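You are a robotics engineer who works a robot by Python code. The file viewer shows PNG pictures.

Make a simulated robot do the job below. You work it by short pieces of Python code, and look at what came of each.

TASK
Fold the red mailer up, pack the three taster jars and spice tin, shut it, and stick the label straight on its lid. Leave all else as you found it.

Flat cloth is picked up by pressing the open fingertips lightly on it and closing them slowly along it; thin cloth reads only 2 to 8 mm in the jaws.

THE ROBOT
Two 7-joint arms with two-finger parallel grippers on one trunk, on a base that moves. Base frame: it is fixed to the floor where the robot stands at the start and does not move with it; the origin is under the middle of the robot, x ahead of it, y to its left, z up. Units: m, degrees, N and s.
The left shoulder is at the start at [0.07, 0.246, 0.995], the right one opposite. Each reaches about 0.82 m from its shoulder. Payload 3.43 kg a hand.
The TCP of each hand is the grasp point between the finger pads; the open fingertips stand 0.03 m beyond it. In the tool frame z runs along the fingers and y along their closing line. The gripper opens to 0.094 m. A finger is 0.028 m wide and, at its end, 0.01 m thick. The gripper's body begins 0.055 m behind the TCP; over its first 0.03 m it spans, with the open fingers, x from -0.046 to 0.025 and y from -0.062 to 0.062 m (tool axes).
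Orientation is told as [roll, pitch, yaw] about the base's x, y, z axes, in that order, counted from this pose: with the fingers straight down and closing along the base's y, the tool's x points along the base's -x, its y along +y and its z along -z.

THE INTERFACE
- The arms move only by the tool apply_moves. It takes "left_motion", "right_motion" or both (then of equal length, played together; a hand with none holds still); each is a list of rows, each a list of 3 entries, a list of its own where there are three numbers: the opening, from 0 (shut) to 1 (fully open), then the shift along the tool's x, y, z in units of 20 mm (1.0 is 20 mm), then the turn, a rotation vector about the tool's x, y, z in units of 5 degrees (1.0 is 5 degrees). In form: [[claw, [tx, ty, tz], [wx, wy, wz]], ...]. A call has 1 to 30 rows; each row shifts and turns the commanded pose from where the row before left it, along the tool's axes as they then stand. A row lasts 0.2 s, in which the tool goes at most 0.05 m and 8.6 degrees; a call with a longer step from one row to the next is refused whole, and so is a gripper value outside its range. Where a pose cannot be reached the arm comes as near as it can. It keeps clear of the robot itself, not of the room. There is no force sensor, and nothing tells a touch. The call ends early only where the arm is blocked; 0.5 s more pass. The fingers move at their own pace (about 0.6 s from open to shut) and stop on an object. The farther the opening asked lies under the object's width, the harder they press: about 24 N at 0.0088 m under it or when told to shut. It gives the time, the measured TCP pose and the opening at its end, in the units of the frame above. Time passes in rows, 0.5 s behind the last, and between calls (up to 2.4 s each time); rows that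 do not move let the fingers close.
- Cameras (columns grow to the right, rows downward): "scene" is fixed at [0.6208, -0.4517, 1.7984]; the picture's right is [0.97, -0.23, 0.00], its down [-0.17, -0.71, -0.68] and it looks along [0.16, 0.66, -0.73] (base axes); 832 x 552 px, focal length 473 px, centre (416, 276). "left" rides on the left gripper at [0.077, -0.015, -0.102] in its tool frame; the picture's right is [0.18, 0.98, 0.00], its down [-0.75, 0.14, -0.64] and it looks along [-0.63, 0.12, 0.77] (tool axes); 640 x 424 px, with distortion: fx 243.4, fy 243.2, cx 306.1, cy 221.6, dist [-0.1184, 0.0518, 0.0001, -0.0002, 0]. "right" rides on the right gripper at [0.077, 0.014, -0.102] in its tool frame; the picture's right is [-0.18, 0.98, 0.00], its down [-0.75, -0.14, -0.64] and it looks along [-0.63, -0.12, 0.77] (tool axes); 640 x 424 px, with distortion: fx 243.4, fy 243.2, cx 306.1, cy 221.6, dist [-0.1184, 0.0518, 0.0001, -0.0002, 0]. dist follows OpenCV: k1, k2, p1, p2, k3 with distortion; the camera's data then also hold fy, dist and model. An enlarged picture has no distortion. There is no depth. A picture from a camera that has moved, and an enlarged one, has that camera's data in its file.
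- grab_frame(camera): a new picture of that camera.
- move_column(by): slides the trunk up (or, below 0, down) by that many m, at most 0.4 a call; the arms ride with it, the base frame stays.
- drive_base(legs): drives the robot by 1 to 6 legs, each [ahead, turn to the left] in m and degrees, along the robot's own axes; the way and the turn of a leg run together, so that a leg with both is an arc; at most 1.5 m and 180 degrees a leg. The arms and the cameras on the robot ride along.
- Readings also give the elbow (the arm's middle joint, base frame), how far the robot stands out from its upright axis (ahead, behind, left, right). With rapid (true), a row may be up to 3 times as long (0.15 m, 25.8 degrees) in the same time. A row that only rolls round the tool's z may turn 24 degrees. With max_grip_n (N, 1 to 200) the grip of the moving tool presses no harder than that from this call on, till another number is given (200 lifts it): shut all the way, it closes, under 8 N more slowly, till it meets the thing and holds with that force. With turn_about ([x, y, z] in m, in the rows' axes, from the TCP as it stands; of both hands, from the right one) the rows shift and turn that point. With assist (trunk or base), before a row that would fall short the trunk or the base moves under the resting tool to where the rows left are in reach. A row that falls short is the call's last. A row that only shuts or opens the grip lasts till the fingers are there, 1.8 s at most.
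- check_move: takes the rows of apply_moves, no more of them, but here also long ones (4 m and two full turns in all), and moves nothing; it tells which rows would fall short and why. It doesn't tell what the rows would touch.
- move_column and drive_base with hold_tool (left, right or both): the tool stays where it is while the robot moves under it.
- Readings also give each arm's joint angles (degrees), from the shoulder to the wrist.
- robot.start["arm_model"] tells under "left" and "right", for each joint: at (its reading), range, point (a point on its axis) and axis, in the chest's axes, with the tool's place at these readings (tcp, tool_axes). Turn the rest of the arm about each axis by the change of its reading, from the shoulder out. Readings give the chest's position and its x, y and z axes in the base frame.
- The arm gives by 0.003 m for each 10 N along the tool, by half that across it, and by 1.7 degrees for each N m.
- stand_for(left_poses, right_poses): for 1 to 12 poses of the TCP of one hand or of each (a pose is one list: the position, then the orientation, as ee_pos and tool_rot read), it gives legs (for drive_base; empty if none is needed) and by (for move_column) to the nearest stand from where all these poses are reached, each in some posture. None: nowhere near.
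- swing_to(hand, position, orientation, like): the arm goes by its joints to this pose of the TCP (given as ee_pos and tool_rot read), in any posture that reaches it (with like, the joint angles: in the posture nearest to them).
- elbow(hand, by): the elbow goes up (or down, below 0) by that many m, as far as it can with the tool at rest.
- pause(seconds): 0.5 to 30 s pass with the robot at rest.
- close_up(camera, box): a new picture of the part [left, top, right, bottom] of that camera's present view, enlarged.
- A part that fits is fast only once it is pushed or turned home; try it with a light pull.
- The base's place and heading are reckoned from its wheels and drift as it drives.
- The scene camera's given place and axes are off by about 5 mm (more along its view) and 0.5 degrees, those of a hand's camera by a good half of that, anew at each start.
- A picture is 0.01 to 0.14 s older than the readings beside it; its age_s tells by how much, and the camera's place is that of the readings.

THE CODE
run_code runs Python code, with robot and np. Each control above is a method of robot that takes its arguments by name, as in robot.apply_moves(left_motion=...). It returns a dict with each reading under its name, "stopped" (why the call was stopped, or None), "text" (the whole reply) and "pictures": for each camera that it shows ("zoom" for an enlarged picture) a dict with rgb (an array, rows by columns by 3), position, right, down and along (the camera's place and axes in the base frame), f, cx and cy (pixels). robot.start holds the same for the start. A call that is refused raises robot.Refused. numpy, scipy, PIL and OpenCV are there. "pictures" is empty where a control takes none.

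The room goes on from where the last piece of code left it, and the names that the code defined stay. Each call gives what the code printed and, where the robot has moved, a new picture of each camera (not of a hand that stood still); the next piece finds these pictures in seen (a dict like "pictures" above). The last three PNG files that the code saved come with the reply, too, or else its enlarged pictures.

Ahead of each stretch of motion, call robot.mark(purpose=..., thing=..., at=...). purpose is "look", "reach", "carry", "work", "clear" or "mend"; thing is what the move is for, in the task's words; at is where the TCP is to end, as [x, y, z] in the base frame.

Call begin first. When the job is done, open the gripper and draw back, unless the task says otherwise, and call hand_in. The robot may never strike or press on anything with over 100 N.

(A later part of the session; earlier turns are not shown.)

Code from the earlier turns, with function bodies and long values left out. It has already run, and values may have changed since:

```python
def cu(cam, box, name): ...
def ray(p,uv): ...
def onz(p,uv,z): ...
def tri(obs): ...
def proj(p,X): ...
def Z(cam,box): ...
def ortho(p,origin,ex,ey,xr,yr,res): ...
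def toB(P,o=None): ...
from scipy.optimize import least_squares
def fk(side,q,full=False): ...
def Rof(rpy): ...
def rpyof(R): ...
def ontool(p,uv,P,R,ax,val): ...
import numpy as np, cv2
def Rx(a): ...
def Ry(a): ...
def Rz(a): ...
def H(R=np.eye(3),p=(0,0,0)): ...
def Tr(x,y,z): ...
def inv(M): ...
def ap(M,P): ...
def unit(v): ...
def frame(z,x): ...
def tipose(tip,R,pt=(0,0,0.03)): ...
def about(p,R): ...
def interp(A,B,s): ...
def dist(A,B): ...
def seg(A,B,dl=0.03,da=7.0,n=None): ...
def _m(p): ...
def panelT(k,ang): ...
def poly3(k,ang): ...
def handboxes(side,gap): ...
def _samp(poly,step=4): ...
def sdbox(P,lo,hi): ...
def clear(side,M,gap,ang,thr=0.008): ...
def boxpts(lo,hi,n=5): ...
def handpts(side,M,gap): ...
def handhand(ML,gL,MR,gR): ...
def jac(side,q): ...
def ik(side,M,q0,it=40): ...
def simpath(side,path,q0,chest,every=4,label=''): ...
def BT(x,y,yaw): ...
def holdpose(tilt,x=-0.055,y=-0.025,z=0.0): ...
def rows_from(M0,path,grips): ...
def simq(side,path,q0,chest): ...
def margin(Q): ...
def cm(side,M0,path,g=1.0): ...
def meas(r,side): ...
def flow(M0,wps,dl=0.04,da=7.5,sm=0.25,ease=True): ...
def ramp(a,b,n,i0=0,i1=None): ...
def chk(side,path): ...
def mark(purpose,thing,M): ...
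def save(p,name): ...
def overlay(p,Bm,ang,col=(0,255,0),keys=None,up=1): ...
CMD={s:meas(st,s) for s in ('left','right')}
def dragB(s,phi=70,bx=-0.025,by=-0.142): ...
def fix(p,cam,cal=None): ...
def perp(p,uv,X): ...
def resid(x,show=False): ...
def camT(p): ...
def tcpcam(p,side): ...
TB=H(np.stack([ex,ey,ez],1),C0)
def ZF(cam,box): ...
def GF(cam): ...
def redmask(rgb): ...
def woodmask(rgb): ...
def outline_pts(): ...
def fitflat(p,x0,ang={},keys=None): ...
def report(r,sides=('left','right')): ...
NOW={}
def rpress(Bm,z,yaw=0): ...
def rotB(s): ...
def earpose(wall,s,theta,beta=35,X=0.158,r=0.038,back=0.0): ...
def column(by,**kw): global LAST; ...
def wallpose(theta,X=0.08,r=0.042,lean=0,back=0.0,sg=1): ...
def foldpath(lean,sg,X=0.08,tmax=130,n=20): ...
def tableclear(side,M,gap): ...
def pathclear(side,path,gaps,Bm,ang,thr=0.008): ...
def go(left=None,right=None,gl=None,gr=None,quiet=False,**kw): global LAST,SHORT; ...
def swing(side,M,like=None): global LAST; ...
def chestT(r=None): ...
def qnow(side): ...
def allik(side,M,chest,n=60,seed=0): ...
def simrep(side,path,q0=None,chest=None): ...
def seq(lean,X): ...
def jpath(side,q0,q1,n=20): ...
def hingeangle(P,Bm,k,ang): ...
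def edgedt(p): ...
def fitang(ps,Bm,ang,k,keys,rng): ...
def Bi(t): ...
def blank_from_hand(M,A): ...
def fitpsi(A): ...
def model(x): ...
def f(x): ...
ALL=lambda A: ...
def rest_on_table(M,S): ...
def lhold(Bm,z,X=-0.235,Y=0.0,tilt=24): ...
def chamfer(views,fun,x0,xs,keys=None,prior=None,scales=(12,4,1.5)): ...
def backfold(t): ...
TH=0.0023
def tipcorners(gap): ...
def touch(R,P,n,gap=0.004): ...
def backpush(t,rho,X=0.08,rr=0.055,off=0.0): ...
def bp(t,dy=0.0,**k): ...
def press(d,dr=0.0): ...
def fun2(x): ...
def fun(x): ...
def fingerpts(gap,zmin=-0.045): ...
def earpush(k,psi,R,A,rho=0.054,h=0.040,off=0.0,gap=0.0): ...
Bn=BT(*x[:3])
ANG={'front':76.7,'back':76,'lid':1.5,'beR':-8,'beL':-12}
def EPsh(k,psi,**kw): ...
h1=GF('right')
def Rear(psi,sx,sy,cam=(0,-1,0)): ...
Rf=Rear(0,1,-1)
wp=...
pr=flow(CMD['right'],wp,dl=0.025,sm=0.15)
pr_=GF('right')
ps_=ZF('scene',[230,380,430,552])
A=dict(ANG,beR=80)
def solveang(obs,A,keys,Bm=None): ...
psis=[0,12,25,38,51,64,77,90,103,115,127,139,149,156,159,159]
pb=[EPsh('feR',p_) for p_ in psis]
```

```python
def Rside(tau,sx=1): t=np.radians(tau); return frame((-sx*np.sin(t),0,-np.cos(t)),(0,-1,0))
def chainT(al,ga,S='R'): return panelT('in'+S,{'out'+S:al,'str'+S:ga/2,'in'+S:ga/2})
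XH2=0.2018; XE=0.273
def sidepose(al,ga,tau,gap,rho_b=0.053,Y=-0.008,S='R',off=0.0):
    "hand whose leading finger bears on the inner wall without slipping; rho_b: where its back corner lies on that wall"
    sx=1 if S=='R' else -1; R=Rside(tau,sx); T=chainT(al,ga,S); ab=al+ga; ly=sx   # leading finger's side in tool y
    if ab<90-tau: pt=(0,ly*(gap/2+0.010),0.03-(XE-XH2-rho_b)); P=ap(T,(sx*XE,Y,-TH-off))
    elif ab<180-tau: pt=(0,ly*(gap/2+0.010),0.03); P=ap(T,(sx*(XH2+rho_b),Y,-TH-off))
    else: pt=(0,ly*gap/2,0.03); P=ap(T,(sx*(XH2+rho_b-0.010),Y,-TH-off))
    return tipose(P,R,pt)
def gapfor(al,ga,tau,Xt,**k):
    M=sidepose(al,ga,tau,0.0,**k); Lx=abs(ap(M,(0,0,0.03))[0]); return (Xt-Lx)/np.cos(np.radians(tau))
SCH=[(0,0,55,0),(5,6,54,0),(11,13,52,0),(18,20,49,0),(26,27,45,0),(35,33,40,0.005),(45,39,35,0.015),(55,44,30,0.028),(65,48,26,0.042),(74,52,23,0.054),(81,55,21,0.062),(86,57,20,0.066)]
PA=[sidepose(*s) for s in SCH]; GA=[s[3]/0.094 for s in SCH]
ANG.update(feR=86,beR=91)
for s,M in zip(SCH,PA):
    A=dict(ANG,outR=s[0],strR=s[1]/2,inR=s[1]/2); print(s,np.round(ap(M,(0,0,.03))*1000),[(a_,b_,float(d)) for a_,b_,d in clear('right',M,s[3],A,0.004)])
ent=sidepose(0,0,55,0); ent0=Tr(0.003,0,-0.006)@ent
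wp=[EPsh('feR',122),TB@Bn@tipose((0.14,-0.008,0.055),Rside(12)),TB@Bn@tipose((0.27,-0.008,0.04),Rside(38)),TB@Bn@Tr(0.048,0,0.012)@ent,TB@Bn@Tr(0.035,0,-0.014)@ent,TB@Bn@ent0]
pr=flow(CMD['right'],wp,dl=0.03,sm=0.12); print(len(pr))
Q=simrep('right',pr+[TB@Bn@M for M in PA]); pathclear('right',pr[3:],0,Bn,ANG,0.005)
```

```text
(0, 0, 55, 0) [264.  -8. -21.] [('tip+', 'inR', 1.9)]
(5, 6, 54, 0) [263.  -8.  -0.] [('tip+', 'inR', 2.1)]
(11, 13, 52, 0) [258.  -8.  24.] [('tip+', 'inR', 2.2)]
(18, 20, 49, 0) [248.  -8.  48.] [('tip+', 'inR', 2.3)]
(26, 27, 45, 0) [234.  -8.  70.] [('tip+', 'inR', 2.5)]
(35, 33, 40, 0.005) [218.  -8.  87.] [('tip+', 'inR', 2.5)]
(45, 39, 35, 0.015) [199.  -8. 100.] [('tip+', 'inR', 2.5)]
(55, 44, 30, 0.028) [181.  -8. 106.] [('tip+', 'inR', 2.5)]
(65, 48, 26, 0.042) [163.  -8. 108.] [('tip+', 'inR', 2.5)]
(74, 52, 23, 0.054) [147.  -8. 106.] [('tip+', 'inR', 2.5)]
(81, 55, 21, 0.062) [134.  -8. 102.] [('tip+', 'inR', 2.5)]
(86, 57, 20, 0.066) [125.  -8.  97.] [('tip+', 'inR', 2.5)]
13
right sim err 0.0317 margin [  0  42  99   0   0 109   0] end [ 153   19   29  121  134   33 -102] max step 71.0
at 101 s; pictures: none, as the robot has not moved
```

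```python
def SCHB(S='R'):
    out=[]
    for al,ga,tau,Xt in [(87,68,20,0.139),(88,80,20,0.133),(88,92,20,0.129),(89,105,18,0.1275),(89.5,120,15,0.1268),(90,135,11,0.1265),(90,150,7,0.1263),(90,163,3,0.1262),(90,172,1,0.1262)]:
        g=gapfor(al,ga,tau,Xt,S=S); out.append((al,ga,tau,g))
    return out
SB=SCHB(); print([np.round(s[3],4) for s in SB])
PB=[sidepose(*s) for s in SB]
full=pr+[TB@Bn@M for M in PA+PB]
for dz in (0,0.06,0.12,0.16):
    ch2=Tr(0,0,dz)@chestT(); q0,e,_=ik('right',inv(ch2)@CMD['right'],qnow('right')); ql,el,_=ik('left',inv(ch2)@CMD['left'],qnow('left'))
    print(dz,'left',np.round(ql),round(el,4)); Q=simrep('right',full,q0,ch2)
    print('   ',[np.round(Q[i]).astype(int).tolist() for i in (3,6,9,12,16,20,24)])
```

```text
[np.float64(0.0566), np.float64(0.0564), np.float64(0.0541), np.float64(0.0531), np.float64(0.0488), np.float64(0.0421), np.float64(0.0331), np.float64(0.0242), np.float64(0.0177)]
0 left [110.  18.  52.  84. -52. -60.  33.] 0.0
right sim err 0.0317 margin [  0  27  99   0   0 109   0] end [ 139    4   31  106  134   50 -107] max step 71.0
    [[141, 33, 36, 126, 101, 44, -86], [160, 54, 6, 144, 82, 26, -80], [170, 66, -31, 144, 158, -5, -172], [163, 73, -30, 141, 116, -12, -135], [170, 60, -17, 144, 114, 2, -117], [165, 31, 17, 137, 131, 20, -102], [153, 19, 29, 121, 134, 33, -102]]
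0.06 left [104.  15.  50.  81. -57. -54.  32.] 0.0001
right sim err 0.0034 margin [  0   0 101   0  55 117  84] end [140 -23  13 104  26 -37  60] max step 102.0
    [[134, 26, 31, 124, 96, 32, -75], [145, 51, 8, 142, 47, 20, -48], [170, 74, -42, 140, -77, 10, 43], [170, 91, -41, 132, -36, 5, -4], [157, 70, -15, 143, 1, 11, -21], [156, 17, 12, 137, 39, -3, 3], [154, -10, 15, 121, 48, -22, 23]]
0.12 left [ 97.  12.  48.  75. -62. -49.  30.] 0.0001
right sim err 0.1529 margin [  0   0 105   4  39  62  61] end [ 170  147  -24  133 -123 -102  111] max step 76.0
    [[128, 17, 25, 120, 88, 20, -60], [125, 55, 16, 136, 25, 24, -37], [156, 88, -32, 130, -68, 6, 26], [165, 104, -39, 122, -122, -2, 75], [150, 102, -12, 136, -123, -25, 96], [170, 147, -11, 140, -109, -99, 107], [170, 147, -17, 138, -118, -96, 108]]
0.16 left [ 91.  10.  47.  70. -64. -46.  28.] 0.0
right sim err 0.0002 margin [ 35   0  72   9  52 128  91] end [122 -23  10  96  16 -26  62] max step 75.0
    [[122, 11, 22, 117, 75, 14, -43], [113, 55, 22, 131, 15, 25, -32], [47, 85, 72, 123, -84, 9, 39], [44, 75, 74, 114, -96, 15, 47], [87, 79, 41, 130, -16, 13, -22], [126, 38, 24, 131, 38, 22, -31], [135, -9, 14, 117, 85, -9, -24]]
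at 101 s; pictures: none, as the robot has not moved
```

```python
def sidepose(al,ga,tau,gap,lam=0.0,rho_b=0.053,Y=-0.008,S='R',off=0.0):
    sx=1 if S=='R' else -1; R=Rside(tau,sx)@Ry(lam); T=chainT(al,ga,S); ab=al+ga; ly=sx
    xc=-0.014*np.clip(lam/4,-1,1)          # the corner that sticks out farthest
    if ab<90-tau:
        e=XE-XH2-rho_b; M=tipose(ap(T,(sx*XE,Y,-TH-off)),R,(xc,ly*(gap/2+0.010),0.03)); M[:3,3]+=e*Rside(tau,sx)[:,2]
    elif ab<180-tau: M=tipose(ap(T,(sx*(XH2+rho_b),Y,-TH-off)),R,(xc,ly*(gap/2+0.010),0.03))
    else: M=tipose(ap(T,(sx*(XH2+rho_b-0.010),Y,-TH-off)),R,(xc,ly*gap/2,0.03))
    M[1,3]+=Y-ap(M,(0,0,0.03))[1]; return M
def plan(l0,l1,tau0=55):
    PA=[sidepose(al,ga,min(tau,tau0),g,lam=np.interp(al,[15,70],[l0,l1])) for al,ga,tau,g in SCH]
    PB=[sidepose(*s,lam=l1) for s in SB]
    ent=PA[0]; mid=Rside(38)@Ry(l0*0.7)
    wp=[EPsh('feR',122),TB@Bn@tipose((0.14,-0.008,0.055),Rside(12)),TB@Bn@tipose((0.27,-0.008,0.045),mid),TB@Bn@Tr(0.05,0,0.012)@ent,TB@Bn@Tr(0.037,0,-0.014)@ent,TB@Bn@Tr(0.003,0,-0.006)@ent]
    return flow(CMD['right'],wp,dl=0.03,sm=0.12),PA,PB
for l0,l1 in ((20,0),(35,0),(45,0),(-20,-10)):
    pr,PA,PB=plan(l0,l1); print(l0,l1,len(pr),np.round(PA[0][:3,2],2)); Q=simrep('right',pr+[TB@Bn@M for M in PA+PB])
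    print('   ',[np.round(Q[i]).astype(int).tolist() for i in (3,6,9,12,16,20,24)])
```

```text
20 0 13 [-0.77 -0.34 -0.54]
right sim err 0.0431 margin [  0  14  99   5   0 109   0] end [ 145   -9   22  106  160   45 -123] max step 60.0
    [[140, 35, 36, 125, 103, 45, -90], [157, 73, 10, 138, 96, 44, -113], [170, 73, -24, 133, 142, 30, -172], [170, 87, -25, 128, 131, 32, -172], [170, 66, -15, 135, 154, 29, -172], [165, 27, 13, 134, 164, 23, -136], [158, 7, 23, 121, 164, 28, -124]]
35 0 13 [-0.67 -0.57 -0.47]
right sim err 0.0232 margin [ 0 21 99 12 40 74  0] end [ 136    9   35  106  124   54 -102] max step 22.0
    [[138, 37, 37, 124, 105, 46, -94], [145, 76, 22, 132, 106, 52, -129], [143, 114, 19, 123, 98, 80, -172], [162, 118, -1, 117, 95, 79, -172], [170, 110, 0, 124, 97, 79, -157], [155, 49, 25, 131, 122, 38, -111], [149, 24, 33, 121, 122, 38, -95]]
45 0 14 [-0.58 -0.71 -0.41]
right sim err 0.0454 margin [ 0 20 99 14 32 63  0] end [ 138    6   33  106  130   52 -105] max step 35.0
    [[137, 36, 38, 123, 105, 47, -95], [137, 69, 30, 128, 112, 53, -131], [138, 90, 20, 121, 120, 70, -172], [166, 126, 0, 113, 85, 96, -172], [170, 126, 2, 116, 86, 101, -172], [152, 61, 22, 129, 130, 46, -134], [153, 23, 30, 124, 129, 34, -99]]
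-20 -10 13 [-0.77  0.34 -0.54]
right sim err 0.0723 margin [  0  31  97   0  52 107  79] end [136   8  39 109 106  57 -86] max step 64.0
    [[143, 31, 35, 127, 98, 42, -80], [157, 43, 11, 144, 59, 25, -47], [170, 70, -45, 144, -67, 31, 22], [166, 88, -41, 144, -47, 38, -13], [151, 77, 1, 144, 14, 30, -42], [163, 33, 25, 143, 78, 31, -51], [150, 23, 37, 126, 99, 41, -72]]
at 101 s; pictures: none, as the robot has not moved
```

```python
for bk in (0.0,0.07):
  ch2=Tr(-bk,0,0)@chestT()
  ql,el,_=ik('left',inv(ch2)@CMD['left'],qnow('left')); print('back',bk,'left',np.round(ql),round(el,4))
  for l0 in (0,25):
    pr,PA,PB=plan(l0,0); P_=[TB@Bn@M for M in PA+PB]
    q0,e,_=ik('right',inv(ch2)@CMD['right'],qnow('right')); print(' lam',l0,'by rows:',end=' '); simrep('right',pr+P_,q0,ch2)
    res=[]
    for q0 in allik('right',pr[-3],ch2,50):
        Q,w=simq('right',pr[-3:]+P_,q0,ch2); res.append((round(w,3),-int(margin(Q).min()),int(np.abs(np.diff(Q,axis=0)).max()),np.round(q0).astype(int).tolist(),np.round(Q[-1]).astype(int).tolist()))
    for t_ in sorted(res)[:4]: print('     ',t_)
```

```text
back 0.0 left [110.  18.  52.  84. -52. -60.  33.] 0.0
 lam 0 by rows: right sim err 0.0345 margin [  0  27  99   0   0 109   0] end [ 139    4   31  106  134   50 -107] max step 70.0
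      (np.float64(0.02), 0, 13, [118, -10, -29, 143, 154, -111, -56], [150, -23, 14, 106, 32, -46, 60])
      (np.float64(0.02), 0, 14, [99, 117, 41, 143, -79, -25, 47], [110, 30, 65, 106, -53, -84, 133])
      (np.float64(0.02), 0, 18, [170, 64, -43, 143, -103, 21, 67], [138, 6, 33, 106, -23, -52, 103])
      (np.float64(0.02), 0, 19, [170, 64, -43, 143, 88, -21, -102], [139, 4, 31, 106, 134, 50, -107])
 lam 25 by rows: right sim err 0.0433 margin [  0  38  99   7  16 101   0] end [129  17  44 106 107  63 -96] max step 46.0
      (np.float64(0.0), -8, 13, [133, 118, 23, 126, -44, -69, 44], [131, 15, 41, 106, -36, -60, 114])
      (np.float64(0.0), -8, 16, [102, 102, 45, 126, -30, -53, 26], [115, 27, 59, 106, -50, -78, 130])
      (np.float64(0.0), -8, 18, [64, 98, 80, 126, -21, -48, 17], [92, 34, 85, 106, -58, -102, 142])
      (np.float64(0.0), 0, 9, [144, 47, -21, 126, 55, -52, -42], [150, -23, 14, 106, 32, -46, 60])
back 0.07 left [102.  10.  57.  60. -45. -68.  21.] 0.0
 lam 0 by rows: right sim err 0.0057 margin [  0  13  99   7   0 102   0] end [ 136  -10   18   88  158   54 -130] max step 62.0
      (np.float64(0.0), -8, 13, [146, 54, -15, 133, 95, -28, -91], [126, 9, 38, 88, 120, 64, -112])
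      (np.float64(0.0), -8, 15, [97, 98, 49, 133, -75, -16, 53], [109, 22, 62, 88, -47, -83, 121])
      (np.float64(0.0), -8, 15, [115, 102, 32, 133, -79, -21, 56], [117, 17, 51, 88, -39, -74, 114])
      (np.float64(0.0), -8, 18, [76, 96, 68, 133, -72, -13, 50], [98, 26, 76, 88, -54, -95, 128])
 lam 25 by rows: right sim err 0.0161 margin [38 38  0 21 37 48  0] end [  78   27  101   88   40  116 -120] max step 118.0
      (np.float64(0.0), -23, 15, [74, 87, 76, 114, -19, -51, 22], [104, 25, 69, 88, -50, -89, 124])
      (np.float64(0.0), -23, 15, [90, 87, 59, 114, -17, -50, 21], [114, 20, 55, 88, -42, -78, 117])
      (np.float64(0.0), -23, 16, [60, 87, 90, 114, -20, -51, 23], [96, 27, 80, 88, -55, -98, 129])
      (np.float64(0.0), -17, 10, [123, 83, 24, 114, -11, -48, 15], [134, -5, 23, 88, -2, -55, 85])
at 101 s; pictures: none, as the robot has not moved
```

```python
pr,PA,PB=plan(25,0)
ent=PA[0]; preent=TB@Bn@Tr(0.05,0,0.004)@ent
qe,e,_=ik('right',inv(chestT())@preent,[115,108,35,126,-35,-60,33]); print(np.round(qe),e)
for tipp,tau in (((0.16,-0.008,0.075),12),((0.2,0.0,0.09),18)):
    out=flow(CMD['right'],[EPsh('feR',122),TB@Bn@tipose((0.135,-0.008,0.055),Rside(10)),TB@Bn@tipose(tipp,Rside(tau))],dl=0.025,sm=0.12)
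    Q=simrep('right',out); J=jpath('right',Q[-1],qe,25)
    print([np.round(ap(inv(TB@Bn)@M,(0,0,.03))*1000).astype(int).tolist() for M in J[::3]])
    pathclear('right',J,0,Bn,ANG,0.015); print(min(handhand(CMD['left'],0.075,M,0)[0] for M in J))
```

```text
[115. 109.  36. 126. -35. -60.  34.] 0.00014837236450746197
right sim err 0.0000 margin [ 28  41  99  21  52 109  78] end [142  32  39 123 105  52 -92] max step 4.0
[[160, -8, 75], [121, 41, 89], [100, 74, 112], [99, 90, 135], [117, 88, 147], [151, 72, 139], [196, 47, 107], [251, 18, 54], [319, -8, -14]]
  row 2 [('tip+', 'beR', 13.0)] table 0.0861 tip-
  row 3 [('tip+', 'beR', 12.3), ('tip-', 'beR', 11.9)] table 0.0871 tip-
  row 4 [('tip-', 'beR', 12.7)] table 0.09140000000000001 tip-
  row 6 [('body', 'duR', 12.1), ('upper', 'duR', 9.0)] table 0.10629999999999999 tip-
  row 7 [('tip-', 'lid', 14.8), ('body', 'duR', 5.4), ('upper', 'duR', 9.4)] table 0.1143 tip-
  row 8 [('tip+', 'lid', 13.0), ('tip-', 'lid', 11.5), ('tip-', 'duR', 13.1), ('body', 'duR', 0.6), ('upper', 'duR', 13.3)] table 0.1217 tip-
  row 9 [('tip+', 'lid', 11.2), ('tip-', 'lid', 9.7), ('tip+', 'duR', 13.5), ('tip-', 'duR', 11.0), ('fin-', 'duR', 14.9), ('body', 'duR', -1.7)] table 0.128 tip-
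  row 10 [('tip+', 'lid', 11.4), ('tip-', 'lid', 9.7), ('tip+', 'duR', 12.4), ('tip-', 'duR', 10.1), ('fin-', 'duR', 13.7), ('body', 'duR', 1.3)] table 0.1331 tip-
  row 11 [('tip+', 'lid', 12.8), ('tip-', 'lid', 11.1), ('tip+', 'duR', 12.8), ('tip-', 'duR', 11.1), ('fin-', 'duR', 13.7), ('body', 'duR', 8.4)] table 0.1343 body
  row 12 [('tip-', 'duR', 13.7)] table 0.13319999999999999 body
0.0955
right sim err 0.0000 margin [ 19  41  99  12  52 109  78] end [151  44  31 132 101  50 -93] max step 5.0
[[200, 0, 90], [155, 38, 105], [128, 63, 130], [121, 74, 153], [133, 70, 163], [161, 56, 152], [200, 34, 116], [251, 12, 59], [319, -8, -14]]
0.1204
at 101 s; pictures: none, as the robot has not moved
```

```python
out=flow(CMD['right'],[EPsh('feR',122),TB@Bn@tipose((0.135,-0.008,0.055),Rside(10)),TB@Bn@tipose((0.225,0.0,0.075),Rside(22))],dl=0.025,sm=0.12)
Q=simrep('right',out); J=jpath('right',Q[-1],qe,25); pathclear('right',J,0,Bn,ANG,0.012)
print([np.round(ap(inv(TB@Bn)@M,(0,0,.03))*1000).astype(int).tolist() for M in J[::3]])
mark('reach','red mailer side flap',TB@Bn@ent)
r=go(right=out)
if not SHORT: r=swing('right',preent,qe)
pr_=GF('right'); ps_=ZF('scene',[230,380,430,552])
save(overlay(pr_,TB@Bn,ANG,up=2),'a1.png'); save(overlay(ps_,TB@Bn,ANG),'a2.png')
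```

```text
right sim err 0.0001 margin [ 13  41  99   6  52 109  78] end [157  51  22 138  95  44 -91] max step 7.0
[[225, 0, 75], [176, 28, 94], [145, 45, 121], [135, 50, 146], [144, 46, 158], [168, 34, 148], [204, 19, 114], [253, 3, 57], [319, -8, -14]]
right T [   2.7 -351.9  102.6] err(T axes) ee [-0.3 -0.5 -0.1] cam [-0.6  1.  -0.2] deg [-0.  -0.2 -0. ] gap 0.0001 q [157  50  21 138  96  43 -91]
t 103.0 chest z 1.0956 stopped None
right T [  46.9 -446.6    1.7] err(T axes) ee [-0.1 -0.3  0.2] cam [ 0.1  1.8 -0.7] deg [ 0.  -0.2 -0.2] gap 0.0001 q [114 108  37 126 -34 -59  32]
t 106.1 chest z 1.0961 stopped None
at 106 s; pictures: scene, right, a1.png, a2.png
```

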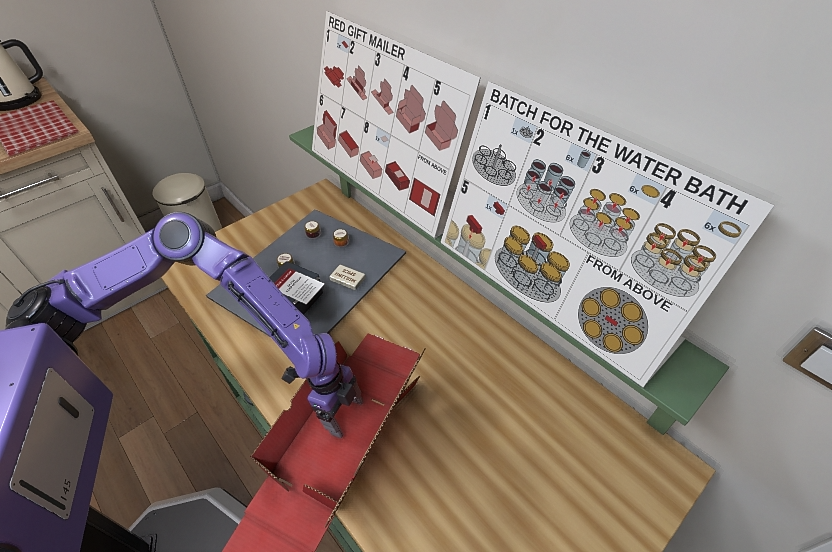

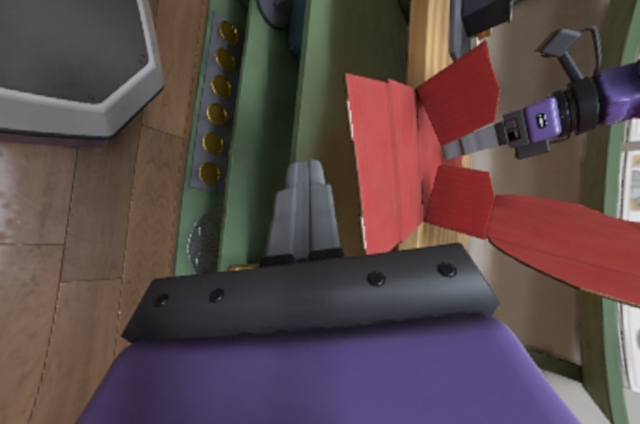

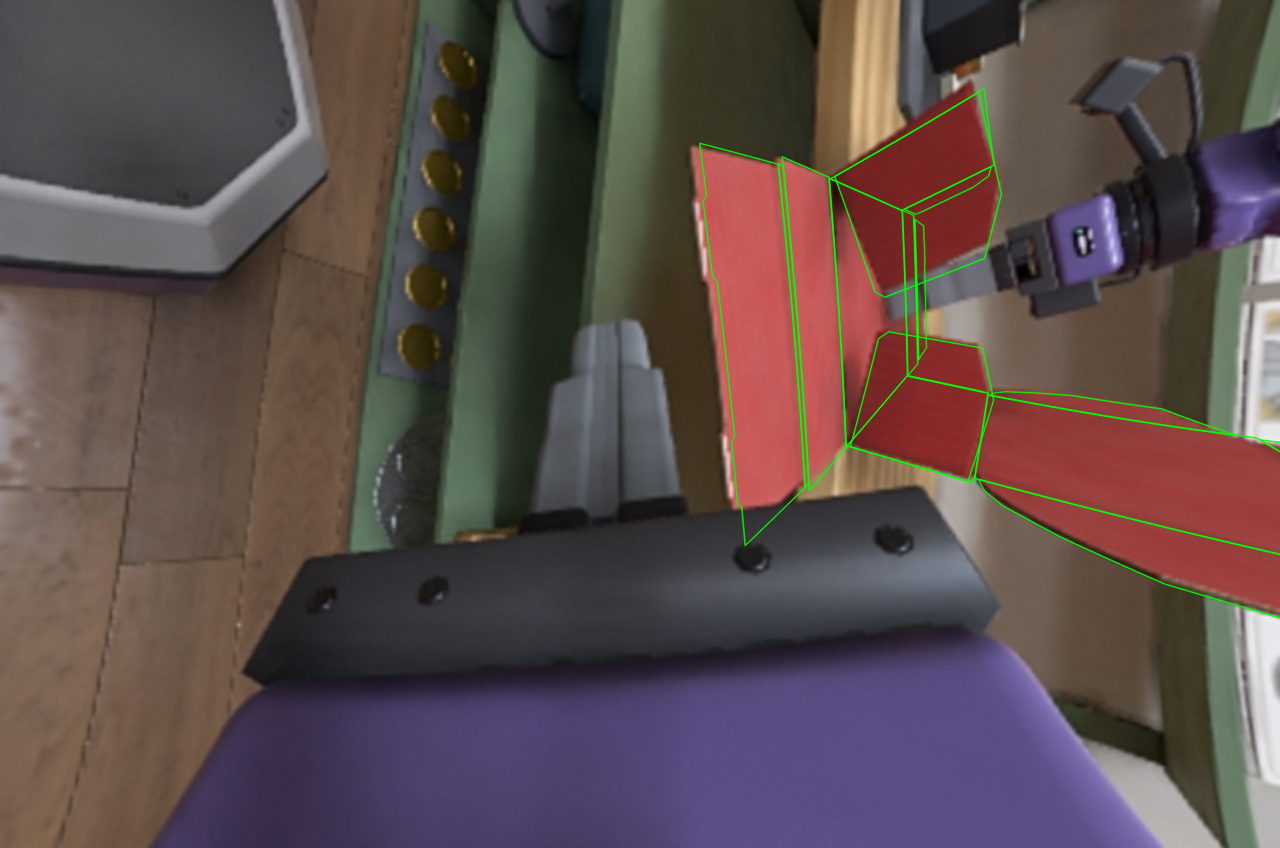

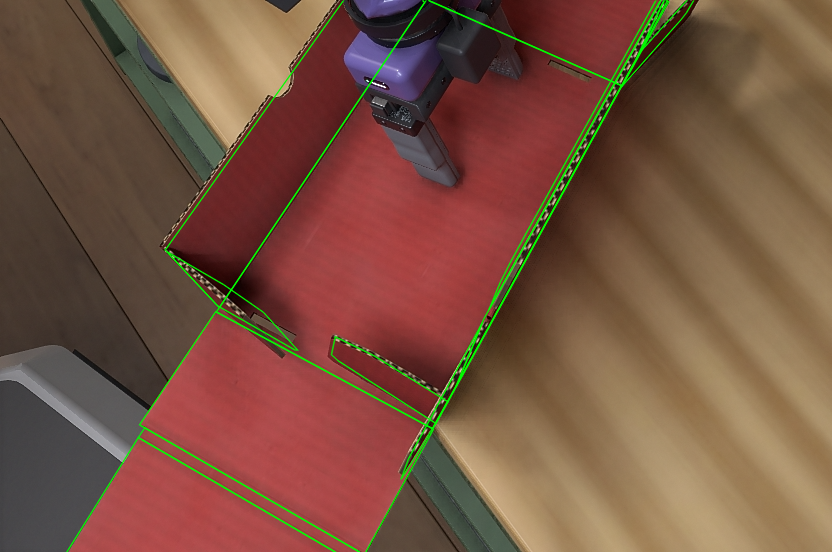

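```python
ANG.update(front=73,back=74,feR=81,beR=91)
CMD['right'][:3,3]+=TB[:3,:3]@np.array([-0.0003,0.0008,-0.0005])
p0=[TB@Bn@Tr(dx,0,dz)@ent for dx,dz in ((0.044,0,-0.004)[::2],(0.028,-0.009),(0.012,-0.009),(0.003,-0.006))]
path=p0+[TB@Bn@M for M in PA]; g=[0]*4+GA
print([round(dist(a,b)[1],1) for a,b in zip([CMD['right']]+path,path)]); simrep('right',path)
mark('work','red mailer side wall',TB@Bn@PB[-1])
r=go(right=path,gr=g)
pr_=GF('right'); pl_=GF('left'); ps_=ZF('scene',[230,380,430,552])
A=dict(ANG,outR=86,strR=28.5,inR=28.5); K=['outR','inR','feR','beR','front','back']
save(overlay(pr_,TB@Bn,A,up=2,keys=K),'a1.png'); save(overlay(ps_,TB@Bn,A,keys=K),'a2.png'); save(overlay(pl_,TB@Bn,A,up=2,keys=K),'a3.png')
```

```text
[np.float64(0.0), np.float64(0.0), np.float64(0.0), np.float64(0.0), np.float64(0.0), np.float64(1.0), np.float64(2.0), np.float64(3.3), np.float64(5.4), np.float64(6.5), np.float64(6.8), np.float64(6.8), np.float64(6.1), np.float64(3.8), np.float64(2.0), np.float64(1.0)]
right sim err 0.0001 margin [ 35  41  95   9 102 107  48] end [131  40  52 121 -58 -57 124] max step 15.0
right T [ -42.1 -263.   126.8] err(T axes) ee [-0.4 -2.7  1.5] cam [ 0.5 -0.7  0.9] deg [ 0.1 -0.1 -0.2] gap 0.0657 q [131  42  53 122 -59 -59 125]
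t 109.7 chest z 1.0952 stopped None
at 110 s; pictures: scene, right, a1.png, a2.png, a3.png
```

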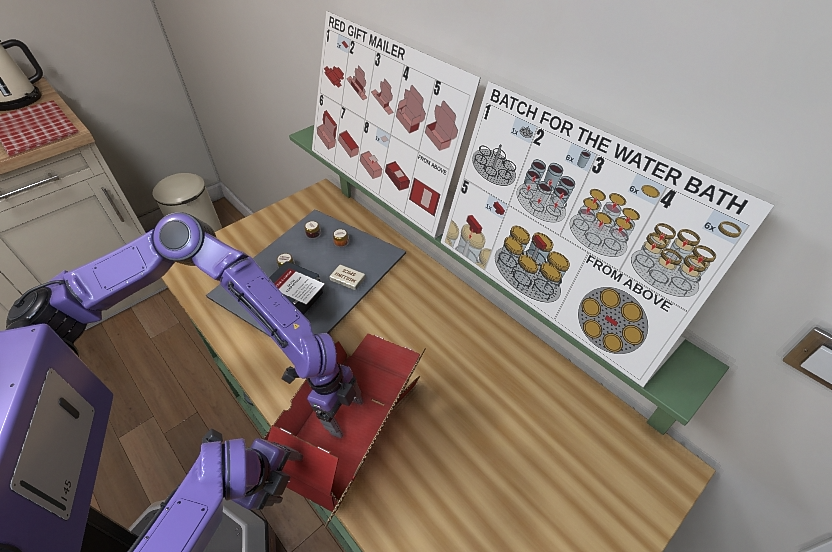

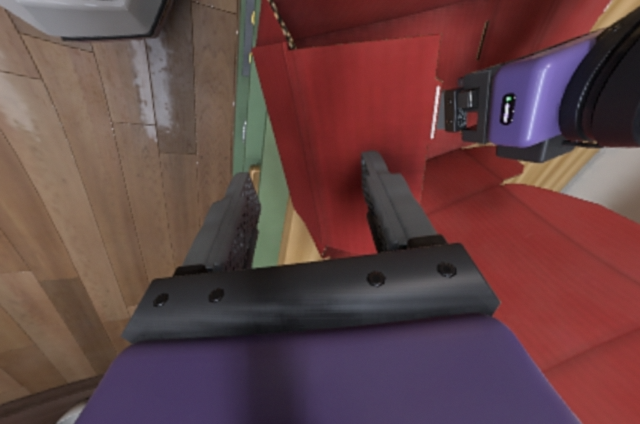

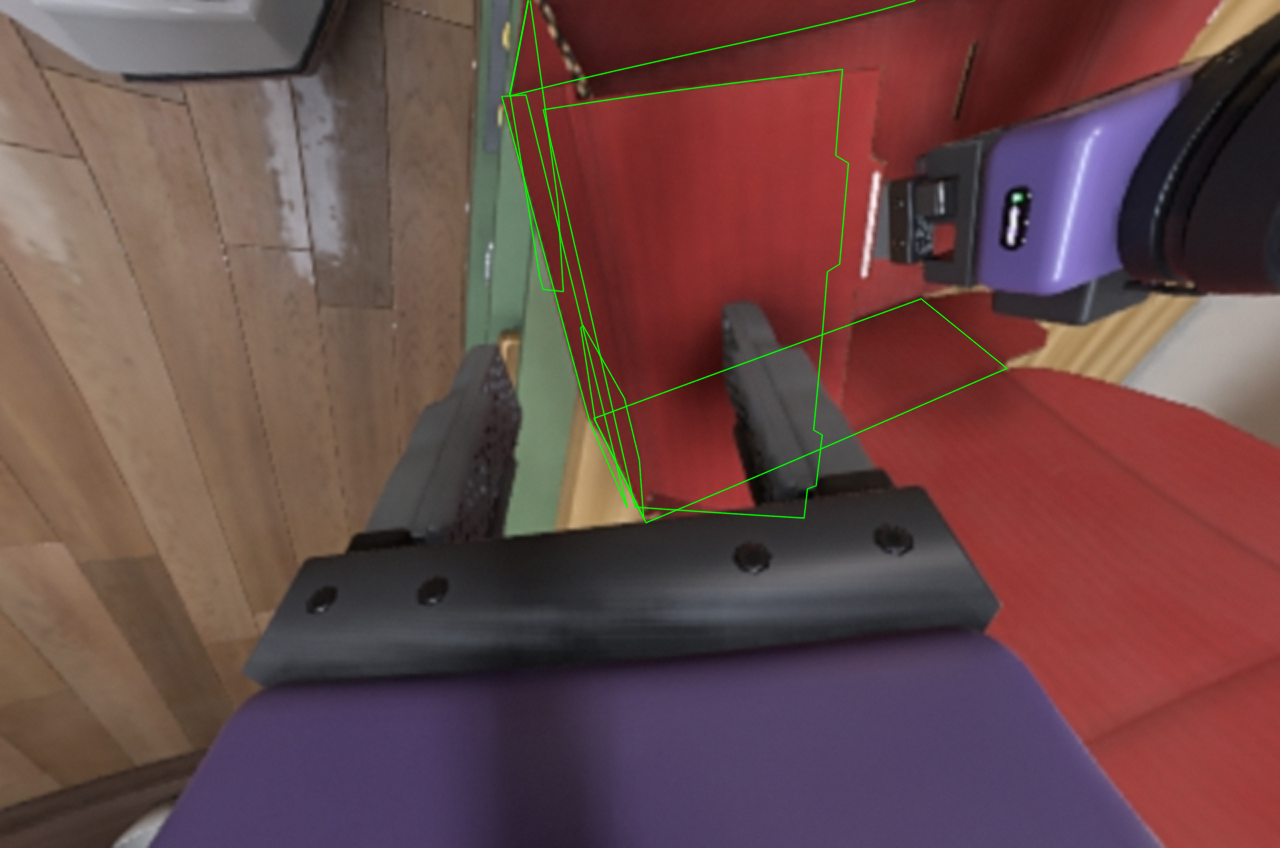

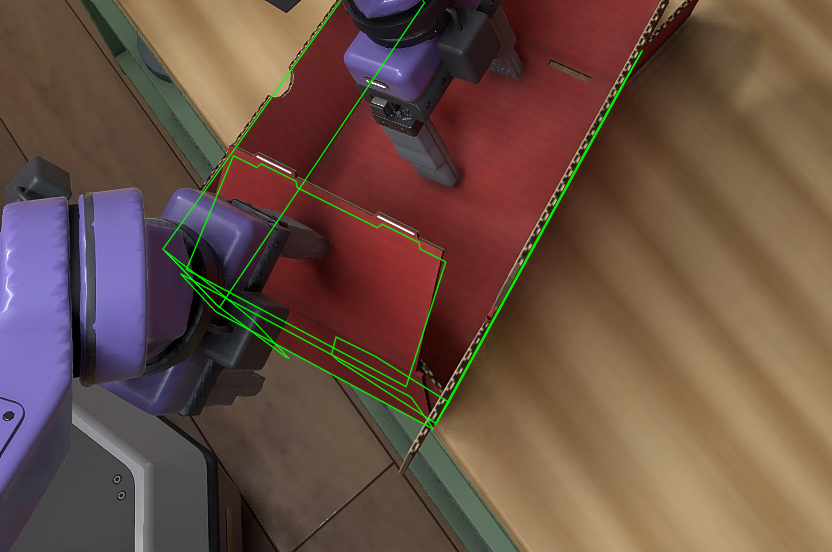

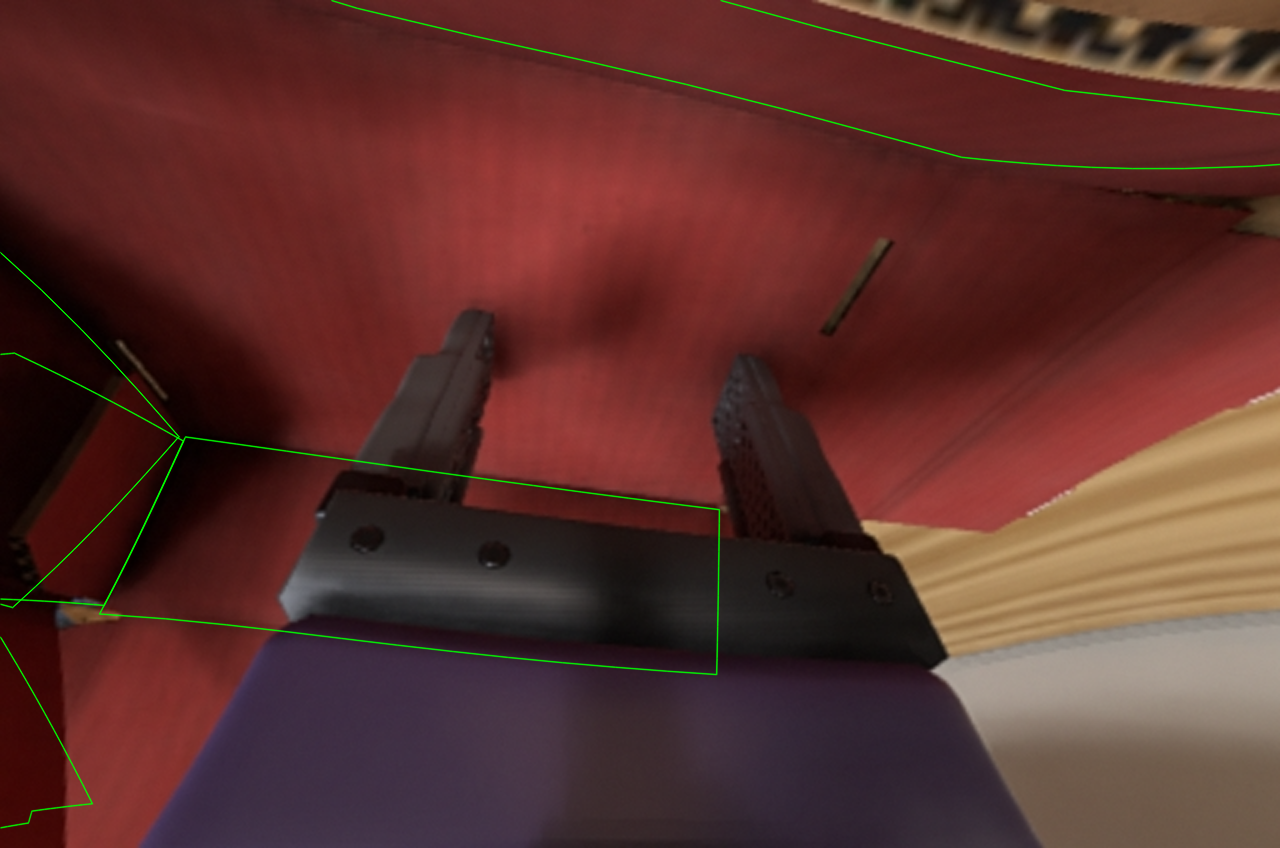

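```python
def solveside(obs,A,S='R'):
    def f(v):
        A2=dict(A,**{'out'+S:v[0],'str'+S:v[1]/2,'in'+S:v[1]/2}); return np.concatenate([proj(p,ap(TB@Bn@panelT(k,A2),(X/1000,Y/1000,-TH*0.8)))[0]-uv for p,k,(X,Y),uv in obs])
    s=least_squares(f,[88,60]); print('alpha,gamma',np.round(s.x,1),'res',np.round(f(s.x),1)); return s.x
al,ga=solveside([(pr_,'inR',(273,-73.2),(439.5,35)),(pr_,'outR',(195.9,-80.1),(256,48.5)),(ps_,'inR',(273,73.2),(445,251)),(ps_,'outR',(195.9,80.1),(422,375))],ANG)
solveang([(pl_,'beR',(193.9,86),(66,187)),(pl_,'beR',(193.9,133.6),(10,269))],dict(ANG,beR=110),['beR','back'])
Mb=inv(TB@Bn)@NOW['right']; g=r['right_finger_gap']
print('lead corners on inner wall',[np.round(ap(inv(chainT(al,ga))@Mb,(0,y_,0.03))*1000-[201.8,0,0],1) for y_ in (g/2+0.01,g/2)],'trail',np.round(ap(Mb,(0,-g/2,0.03))*1000,1))
save(ZF('right',[230,0,350,80]),'a1.png'); save(ZF('scene',[315,455,355,520]),'a2.png')
```

```text
alpha,gamma [92.  45.9] res [-2.9 -2.9 17.1 -4.   1.   2.1 -5.8 11.7]
{'beR': np.float64(113.8), 'back': np.float64(75.8)} res [-2.3  1.3  1.5 -1.8]
lead corners on inner wall [array([46.9, -8.2, -4.6]), array([37.6, -8.3, -8.3])] trail [157.   -8.4  87.3]
at 110 s; pictures: a1.png, a2.png
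```

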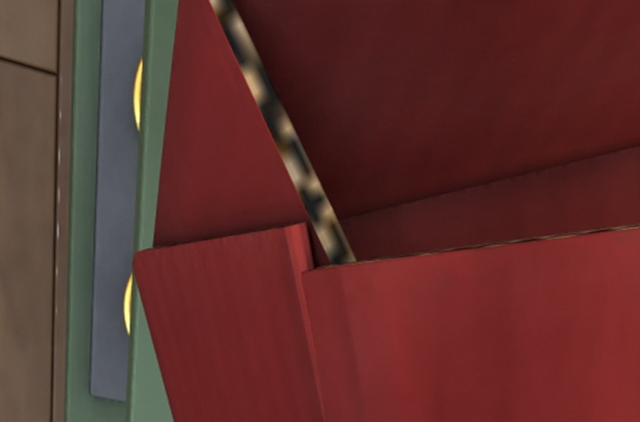

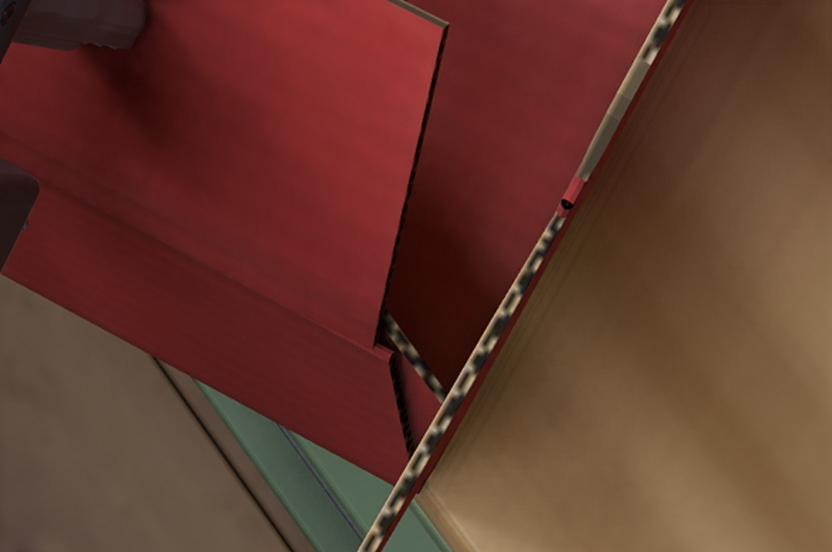

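```python
c1=ZF('right',[230,0,350,80]); c2=ZF('scene',[315,455,355,520])
al,ga=solveside([(pr_,'inR',(273,-73.2),(439.5,35)),(c1,'outR',(195.9,-80.1),(290,226)),(c2,'inR',(273,73.2),(446,27)),(c2,'outR',(195.9,80.1),(392,355))],ANG)
print('lead corners on inner wall',[np.round(ap(inv(chainT(al,ga))@Mb,(0,y_,0.03))*1000-[201.8,0,0],1) for y_ in (g/2+0.01,g/2)])
print(proj(c1,ap(TB@Bn,(0.1226,-0.0801,-0.002))), proj(c2,ap(TB@Bn,(0.1226,0.0801,-0.002))))
print('front ear',[(p_,proj(c1,ap(TB@Bn@panelT('feR',dict(ANG,feR=p_)),[(0.1197,-0.1504,-0.001),(0.14,-0.149,-0.001),(0.168,-0.1474,-0.001)])).round(0).tolist()) for p_ in (100,110,120)])
```

```text
alpha,gamma [96.8 32.7] res [ 6.5 -3.2  0.7 -4.  -1.1  0.6 -2.1  4.2]
lead corners on inner wall [array([43.5, -8.2, -2.6]), array([34.9, -8.3, -7.7])]
[[124.5511 250.6964]] [[419.7909 499.9975]]
front ear [(100, [[182.0, -14.0], [276.0, 219.0], [384.0, 487.0]]), (110, [[183.0, -12.0], [304.0, 203.0], [443.0, 450.0]]), (120, [[185.0, -10.0], [328.0, 182.0], [494.0, 402.0]])]
at 110 s; pictures: 421_zoom.png, 422_zoom.png
```

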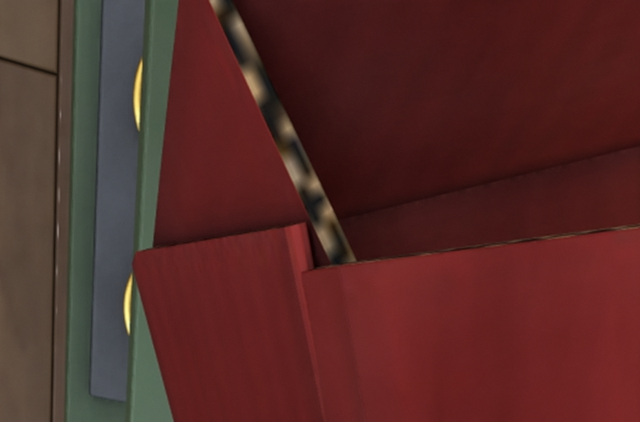

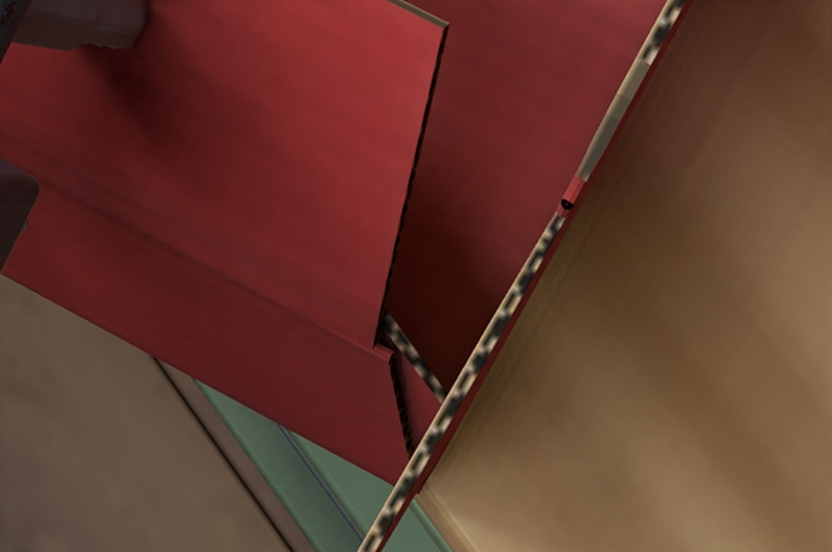

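```python
RB=0.0445
def sp(al,ga,tau,Xt,rb=None):
    rb=rb or RB; g=gapfor(al,ga,tau,Xt,rho_b=rb); return TB@Bn@sidepose(al,ga,tau,g,rho_b=rb),g/0.094
st_=[(94,42,23,0.152),(91,53,27,0.144),(88,63,30,0.137),(87,69,30,0.134)]
pp=[sp(*s) for s in st_]
for (M,g_),s in zip(pp,st_): print(s,round(g_*94,1),[np.round(ap(inv(TB@Bn)@M,(0,y_,0.03))*1000,1) for y_ in (g_*0.047+0.01,g_*0.047,-g_*0.047)])
simrep('right',[M for M,_ in pp])
r=go(right=[M for M,_ in pp],gr=[g_ for _,g_ in pp])
pl_=GF('left'); c1=ZF('right',[200,0,500,200]); c2=ZF('scene',[290,430,370,530]); c3=ZF('left',[0,150,150,330])
A=dict(ANG,outR=87,strR=34.5,inR=34.5,feR=90); K=['outR','inR','feR','beR']
save(overlay(c1,TB@Bn,A,keys=K),'a1.png'); save(overlay(c2,TB@Bn,A,keys=K),'a2.png'); save(overlay(dict(c3,rgb=(255*(c3['rgb']/255.)**0.6).astype(np.uint8)),TB@Bn,A,keys=K),'a3.png')
```

```text
(94, 42, 23, 0.152) 63.2 [array([ 84.7,  -8. , 111. ]), array([ 93.9,  -8. , 107.1]), array([152. ,  -8. ,  82.4])]
(91, 53, 27, 0.144) 57.3 [array([ 84. ,  -8. , 106.5]), array([ 92.9,  -8. , 101.9]), array([144. ,  -8. ,  75.9])]
(88, 63, 30, 0.137) 50.5 [array([ 84.6,  -8. , 102.1]), array([93.3, -8. , 97.1]), array([137. ,  -8. ,  71.8])]
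(87, 69, 30, 0.134) 47.5 [array([84.2, -8. , 99.3]), array([92.8, -8. , 94.3]), array([134. ,  -8. ,  70.5])]
right sim err 0.0000 margin [ 40  66  94  18  88 109  44] end [127  46  51 126 -76 -46 128] max step 7.0
right T [ -44.5 -255.3  110.4] err(T axes) ee [1.3 0.  1.9] cam [-0.3  0.1  2. ] deg [ 0.3  0.2 -0.3] gap 0.0484 q [127  46  52 126 -76 -46 128]
t 110.9 chest z 1.0951 stopped None
at 111 s; pictures: scene, right, a1.png, a2.png, a3.png
```

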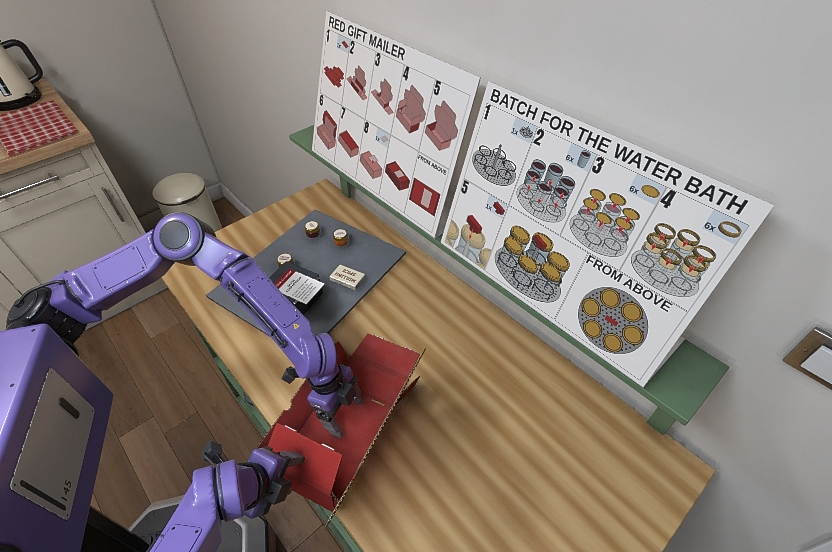

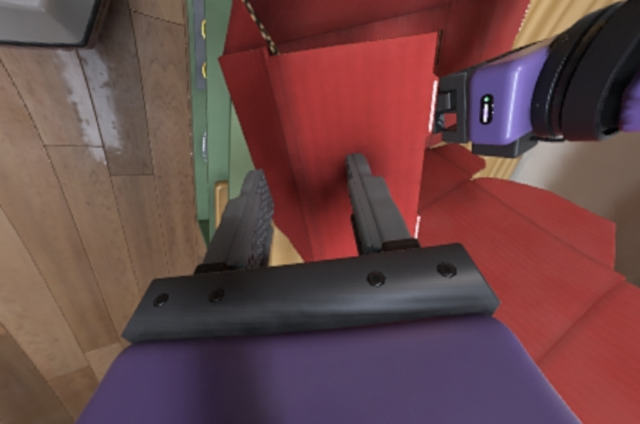

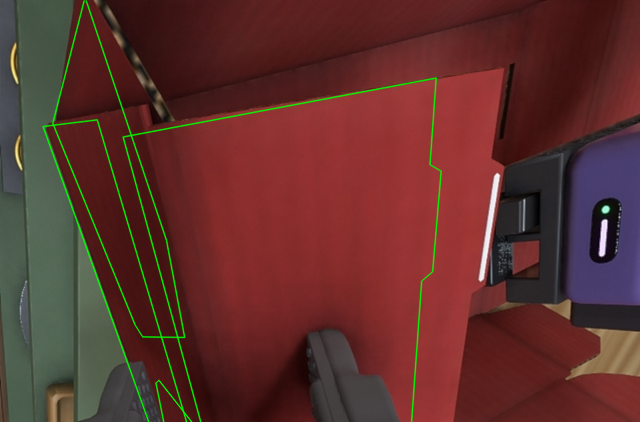

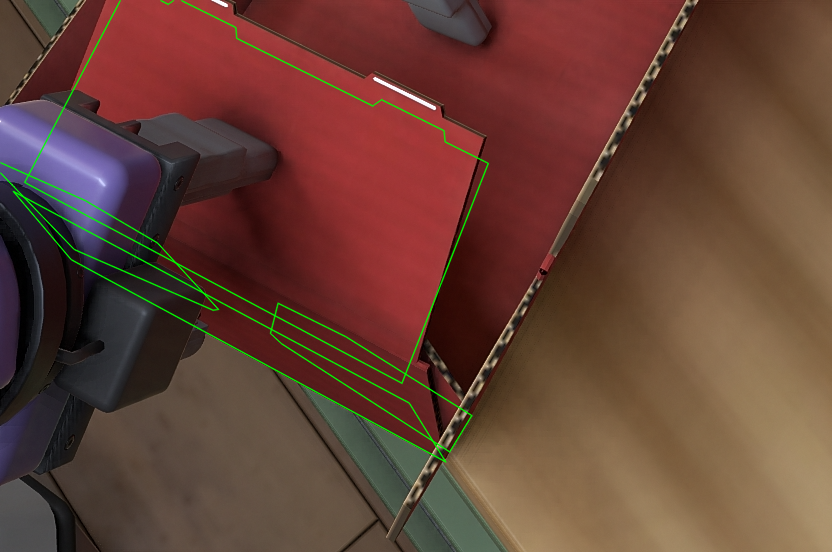

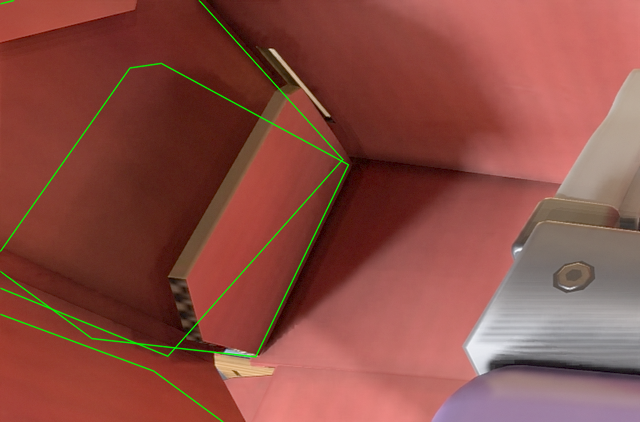

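```python
al,ga=solveside([(c1,'inR',(273,-73.2),(503,68)),(c1,'outR',(195.9,-80.1),(143,106)),(c2,'inR',(273,73.2),(485,137)),(c2,'outR',(195.9,80.1),(428,365))],ANG)
Mb=inv(TB@Bn)@NOW['right']; g=r['right_finger_gap']
print('lead corners on inner wall',[np.round(ap(inv(chainT(al,ga))@Mb,(0,y_,0.03))*1000-[201.8,0,0],1) for y_ in (g/2+0.01,g/2)],'trail',np.round(ap(Mb,(0,-g/2,0.03))*1000,1))
solveang([(c3,'beR',(193.9,86),(290,92)),(c3,'beR',(193.9,133.6),(179,278))],dict(ANG,beR=110),['beR','back'])
c4=ZF('right',[245,25,305,75]); save(c4,'a1.png')
c5=ZF('scene',[318,485,348,515]); save(c5,'a2.png')
```

```text
alpha,gamma [97.2 46.1] res [ 4.4 -1.9 -2.   2.2  3.4 -2.  -0.7  5.2]
lead corners on inner wall [array([35.9, -7.5, -3.2]), array([25.9, -7.5, -4.3])] trail [134.1  -7.7  72.2]
{'beR': np.float64(114.9), 'back': np.float64(75.5)} res [-1.3  1.1  1.  -1.3]
at 111 s; pictures: a1.png, a2.png
```

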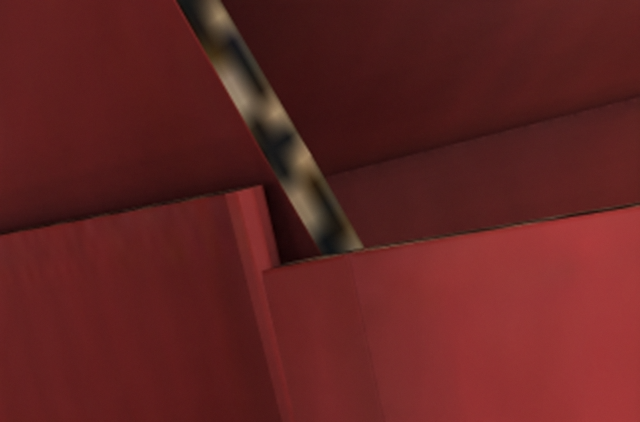

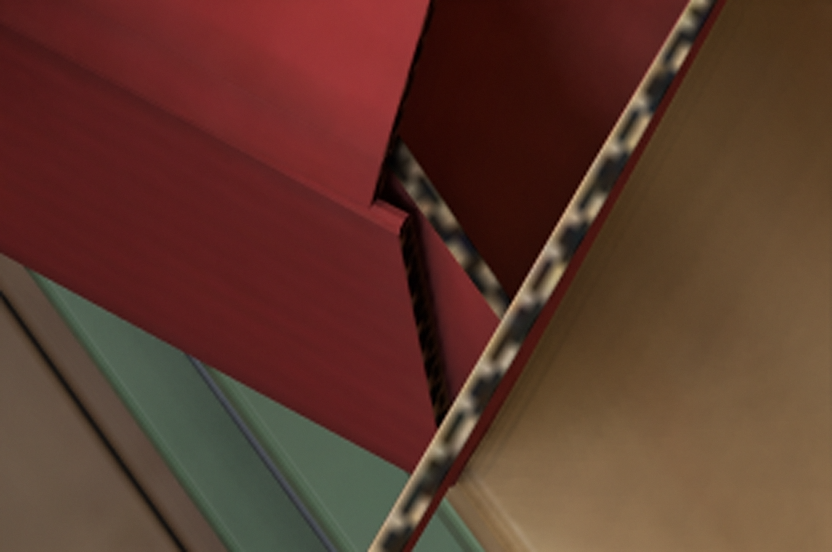

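```python
def chainT(al,ga,S='R'):
    g1=min(ga*0.92,92); return panelT('in'+S,{'out'+S:al,'str'+S:g1,'in'+S:ga-g1})
def sideang(A,al,ga,S='R'):
    g1=min(ga*0.92,92); return dict(A,**{'out'+S:al,'str'+S:g1,'in'+S:ga-g1})
print('lead corners on inner wall',[np.round(ap(inv(chainT(97.2,45))@Mb,(0,y_,0.03))*1000-[201.8,0,0],1) for y_ in (g/2+0.01,g/2)])
RB=0.0355
st_=[(94,53,29,0.134),(91,61,27,0.133),(88.5,69,24,0.132),(88,75,22,0.131)]
pp=[sp(*s) for s in st_]
for (M,g_),s in zip(pp,st_): print(s,round(g_*94,1),[np.round(ap(inv(TB@Bn)@M,(0,y_,0.03))*1000,1) for y_ in (g_*0.047+0.01,g_*0.047,-g_*0.047)])
```

```text
lead corners on inner wall [array([35.5, -7.5, -4.4]), array([25.5, -7.5, -5.7])]
(94, 53, 29, 0.134) 46.8 [array([84.3, -8. , 97.9]), array([93.1, -8. , 93. ]), array([134. ,  -8. ,  70.3])]
(91, 61, 27, 0.133) 42.6 [array([86.2, -8. , 95.1]), array([95.1, -8. , 90.6]), array([133. ,  -8. ,  71.2])]
(88.5, 69, 24, 0.132) 38.7 [array([87.6, -8. , 91.9]), array([96.7, -8. , 87.8]), array([132. ,  -8. ,  72.1])]
(88, 75, 22, 0.131) 37.7 [array([86.8, -8. , 88.9]), array([96.1, -8. , 85.1]), array([131.,  -8.,  71.])]
at 111 s; pictures: none, as the robot has not moved
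```

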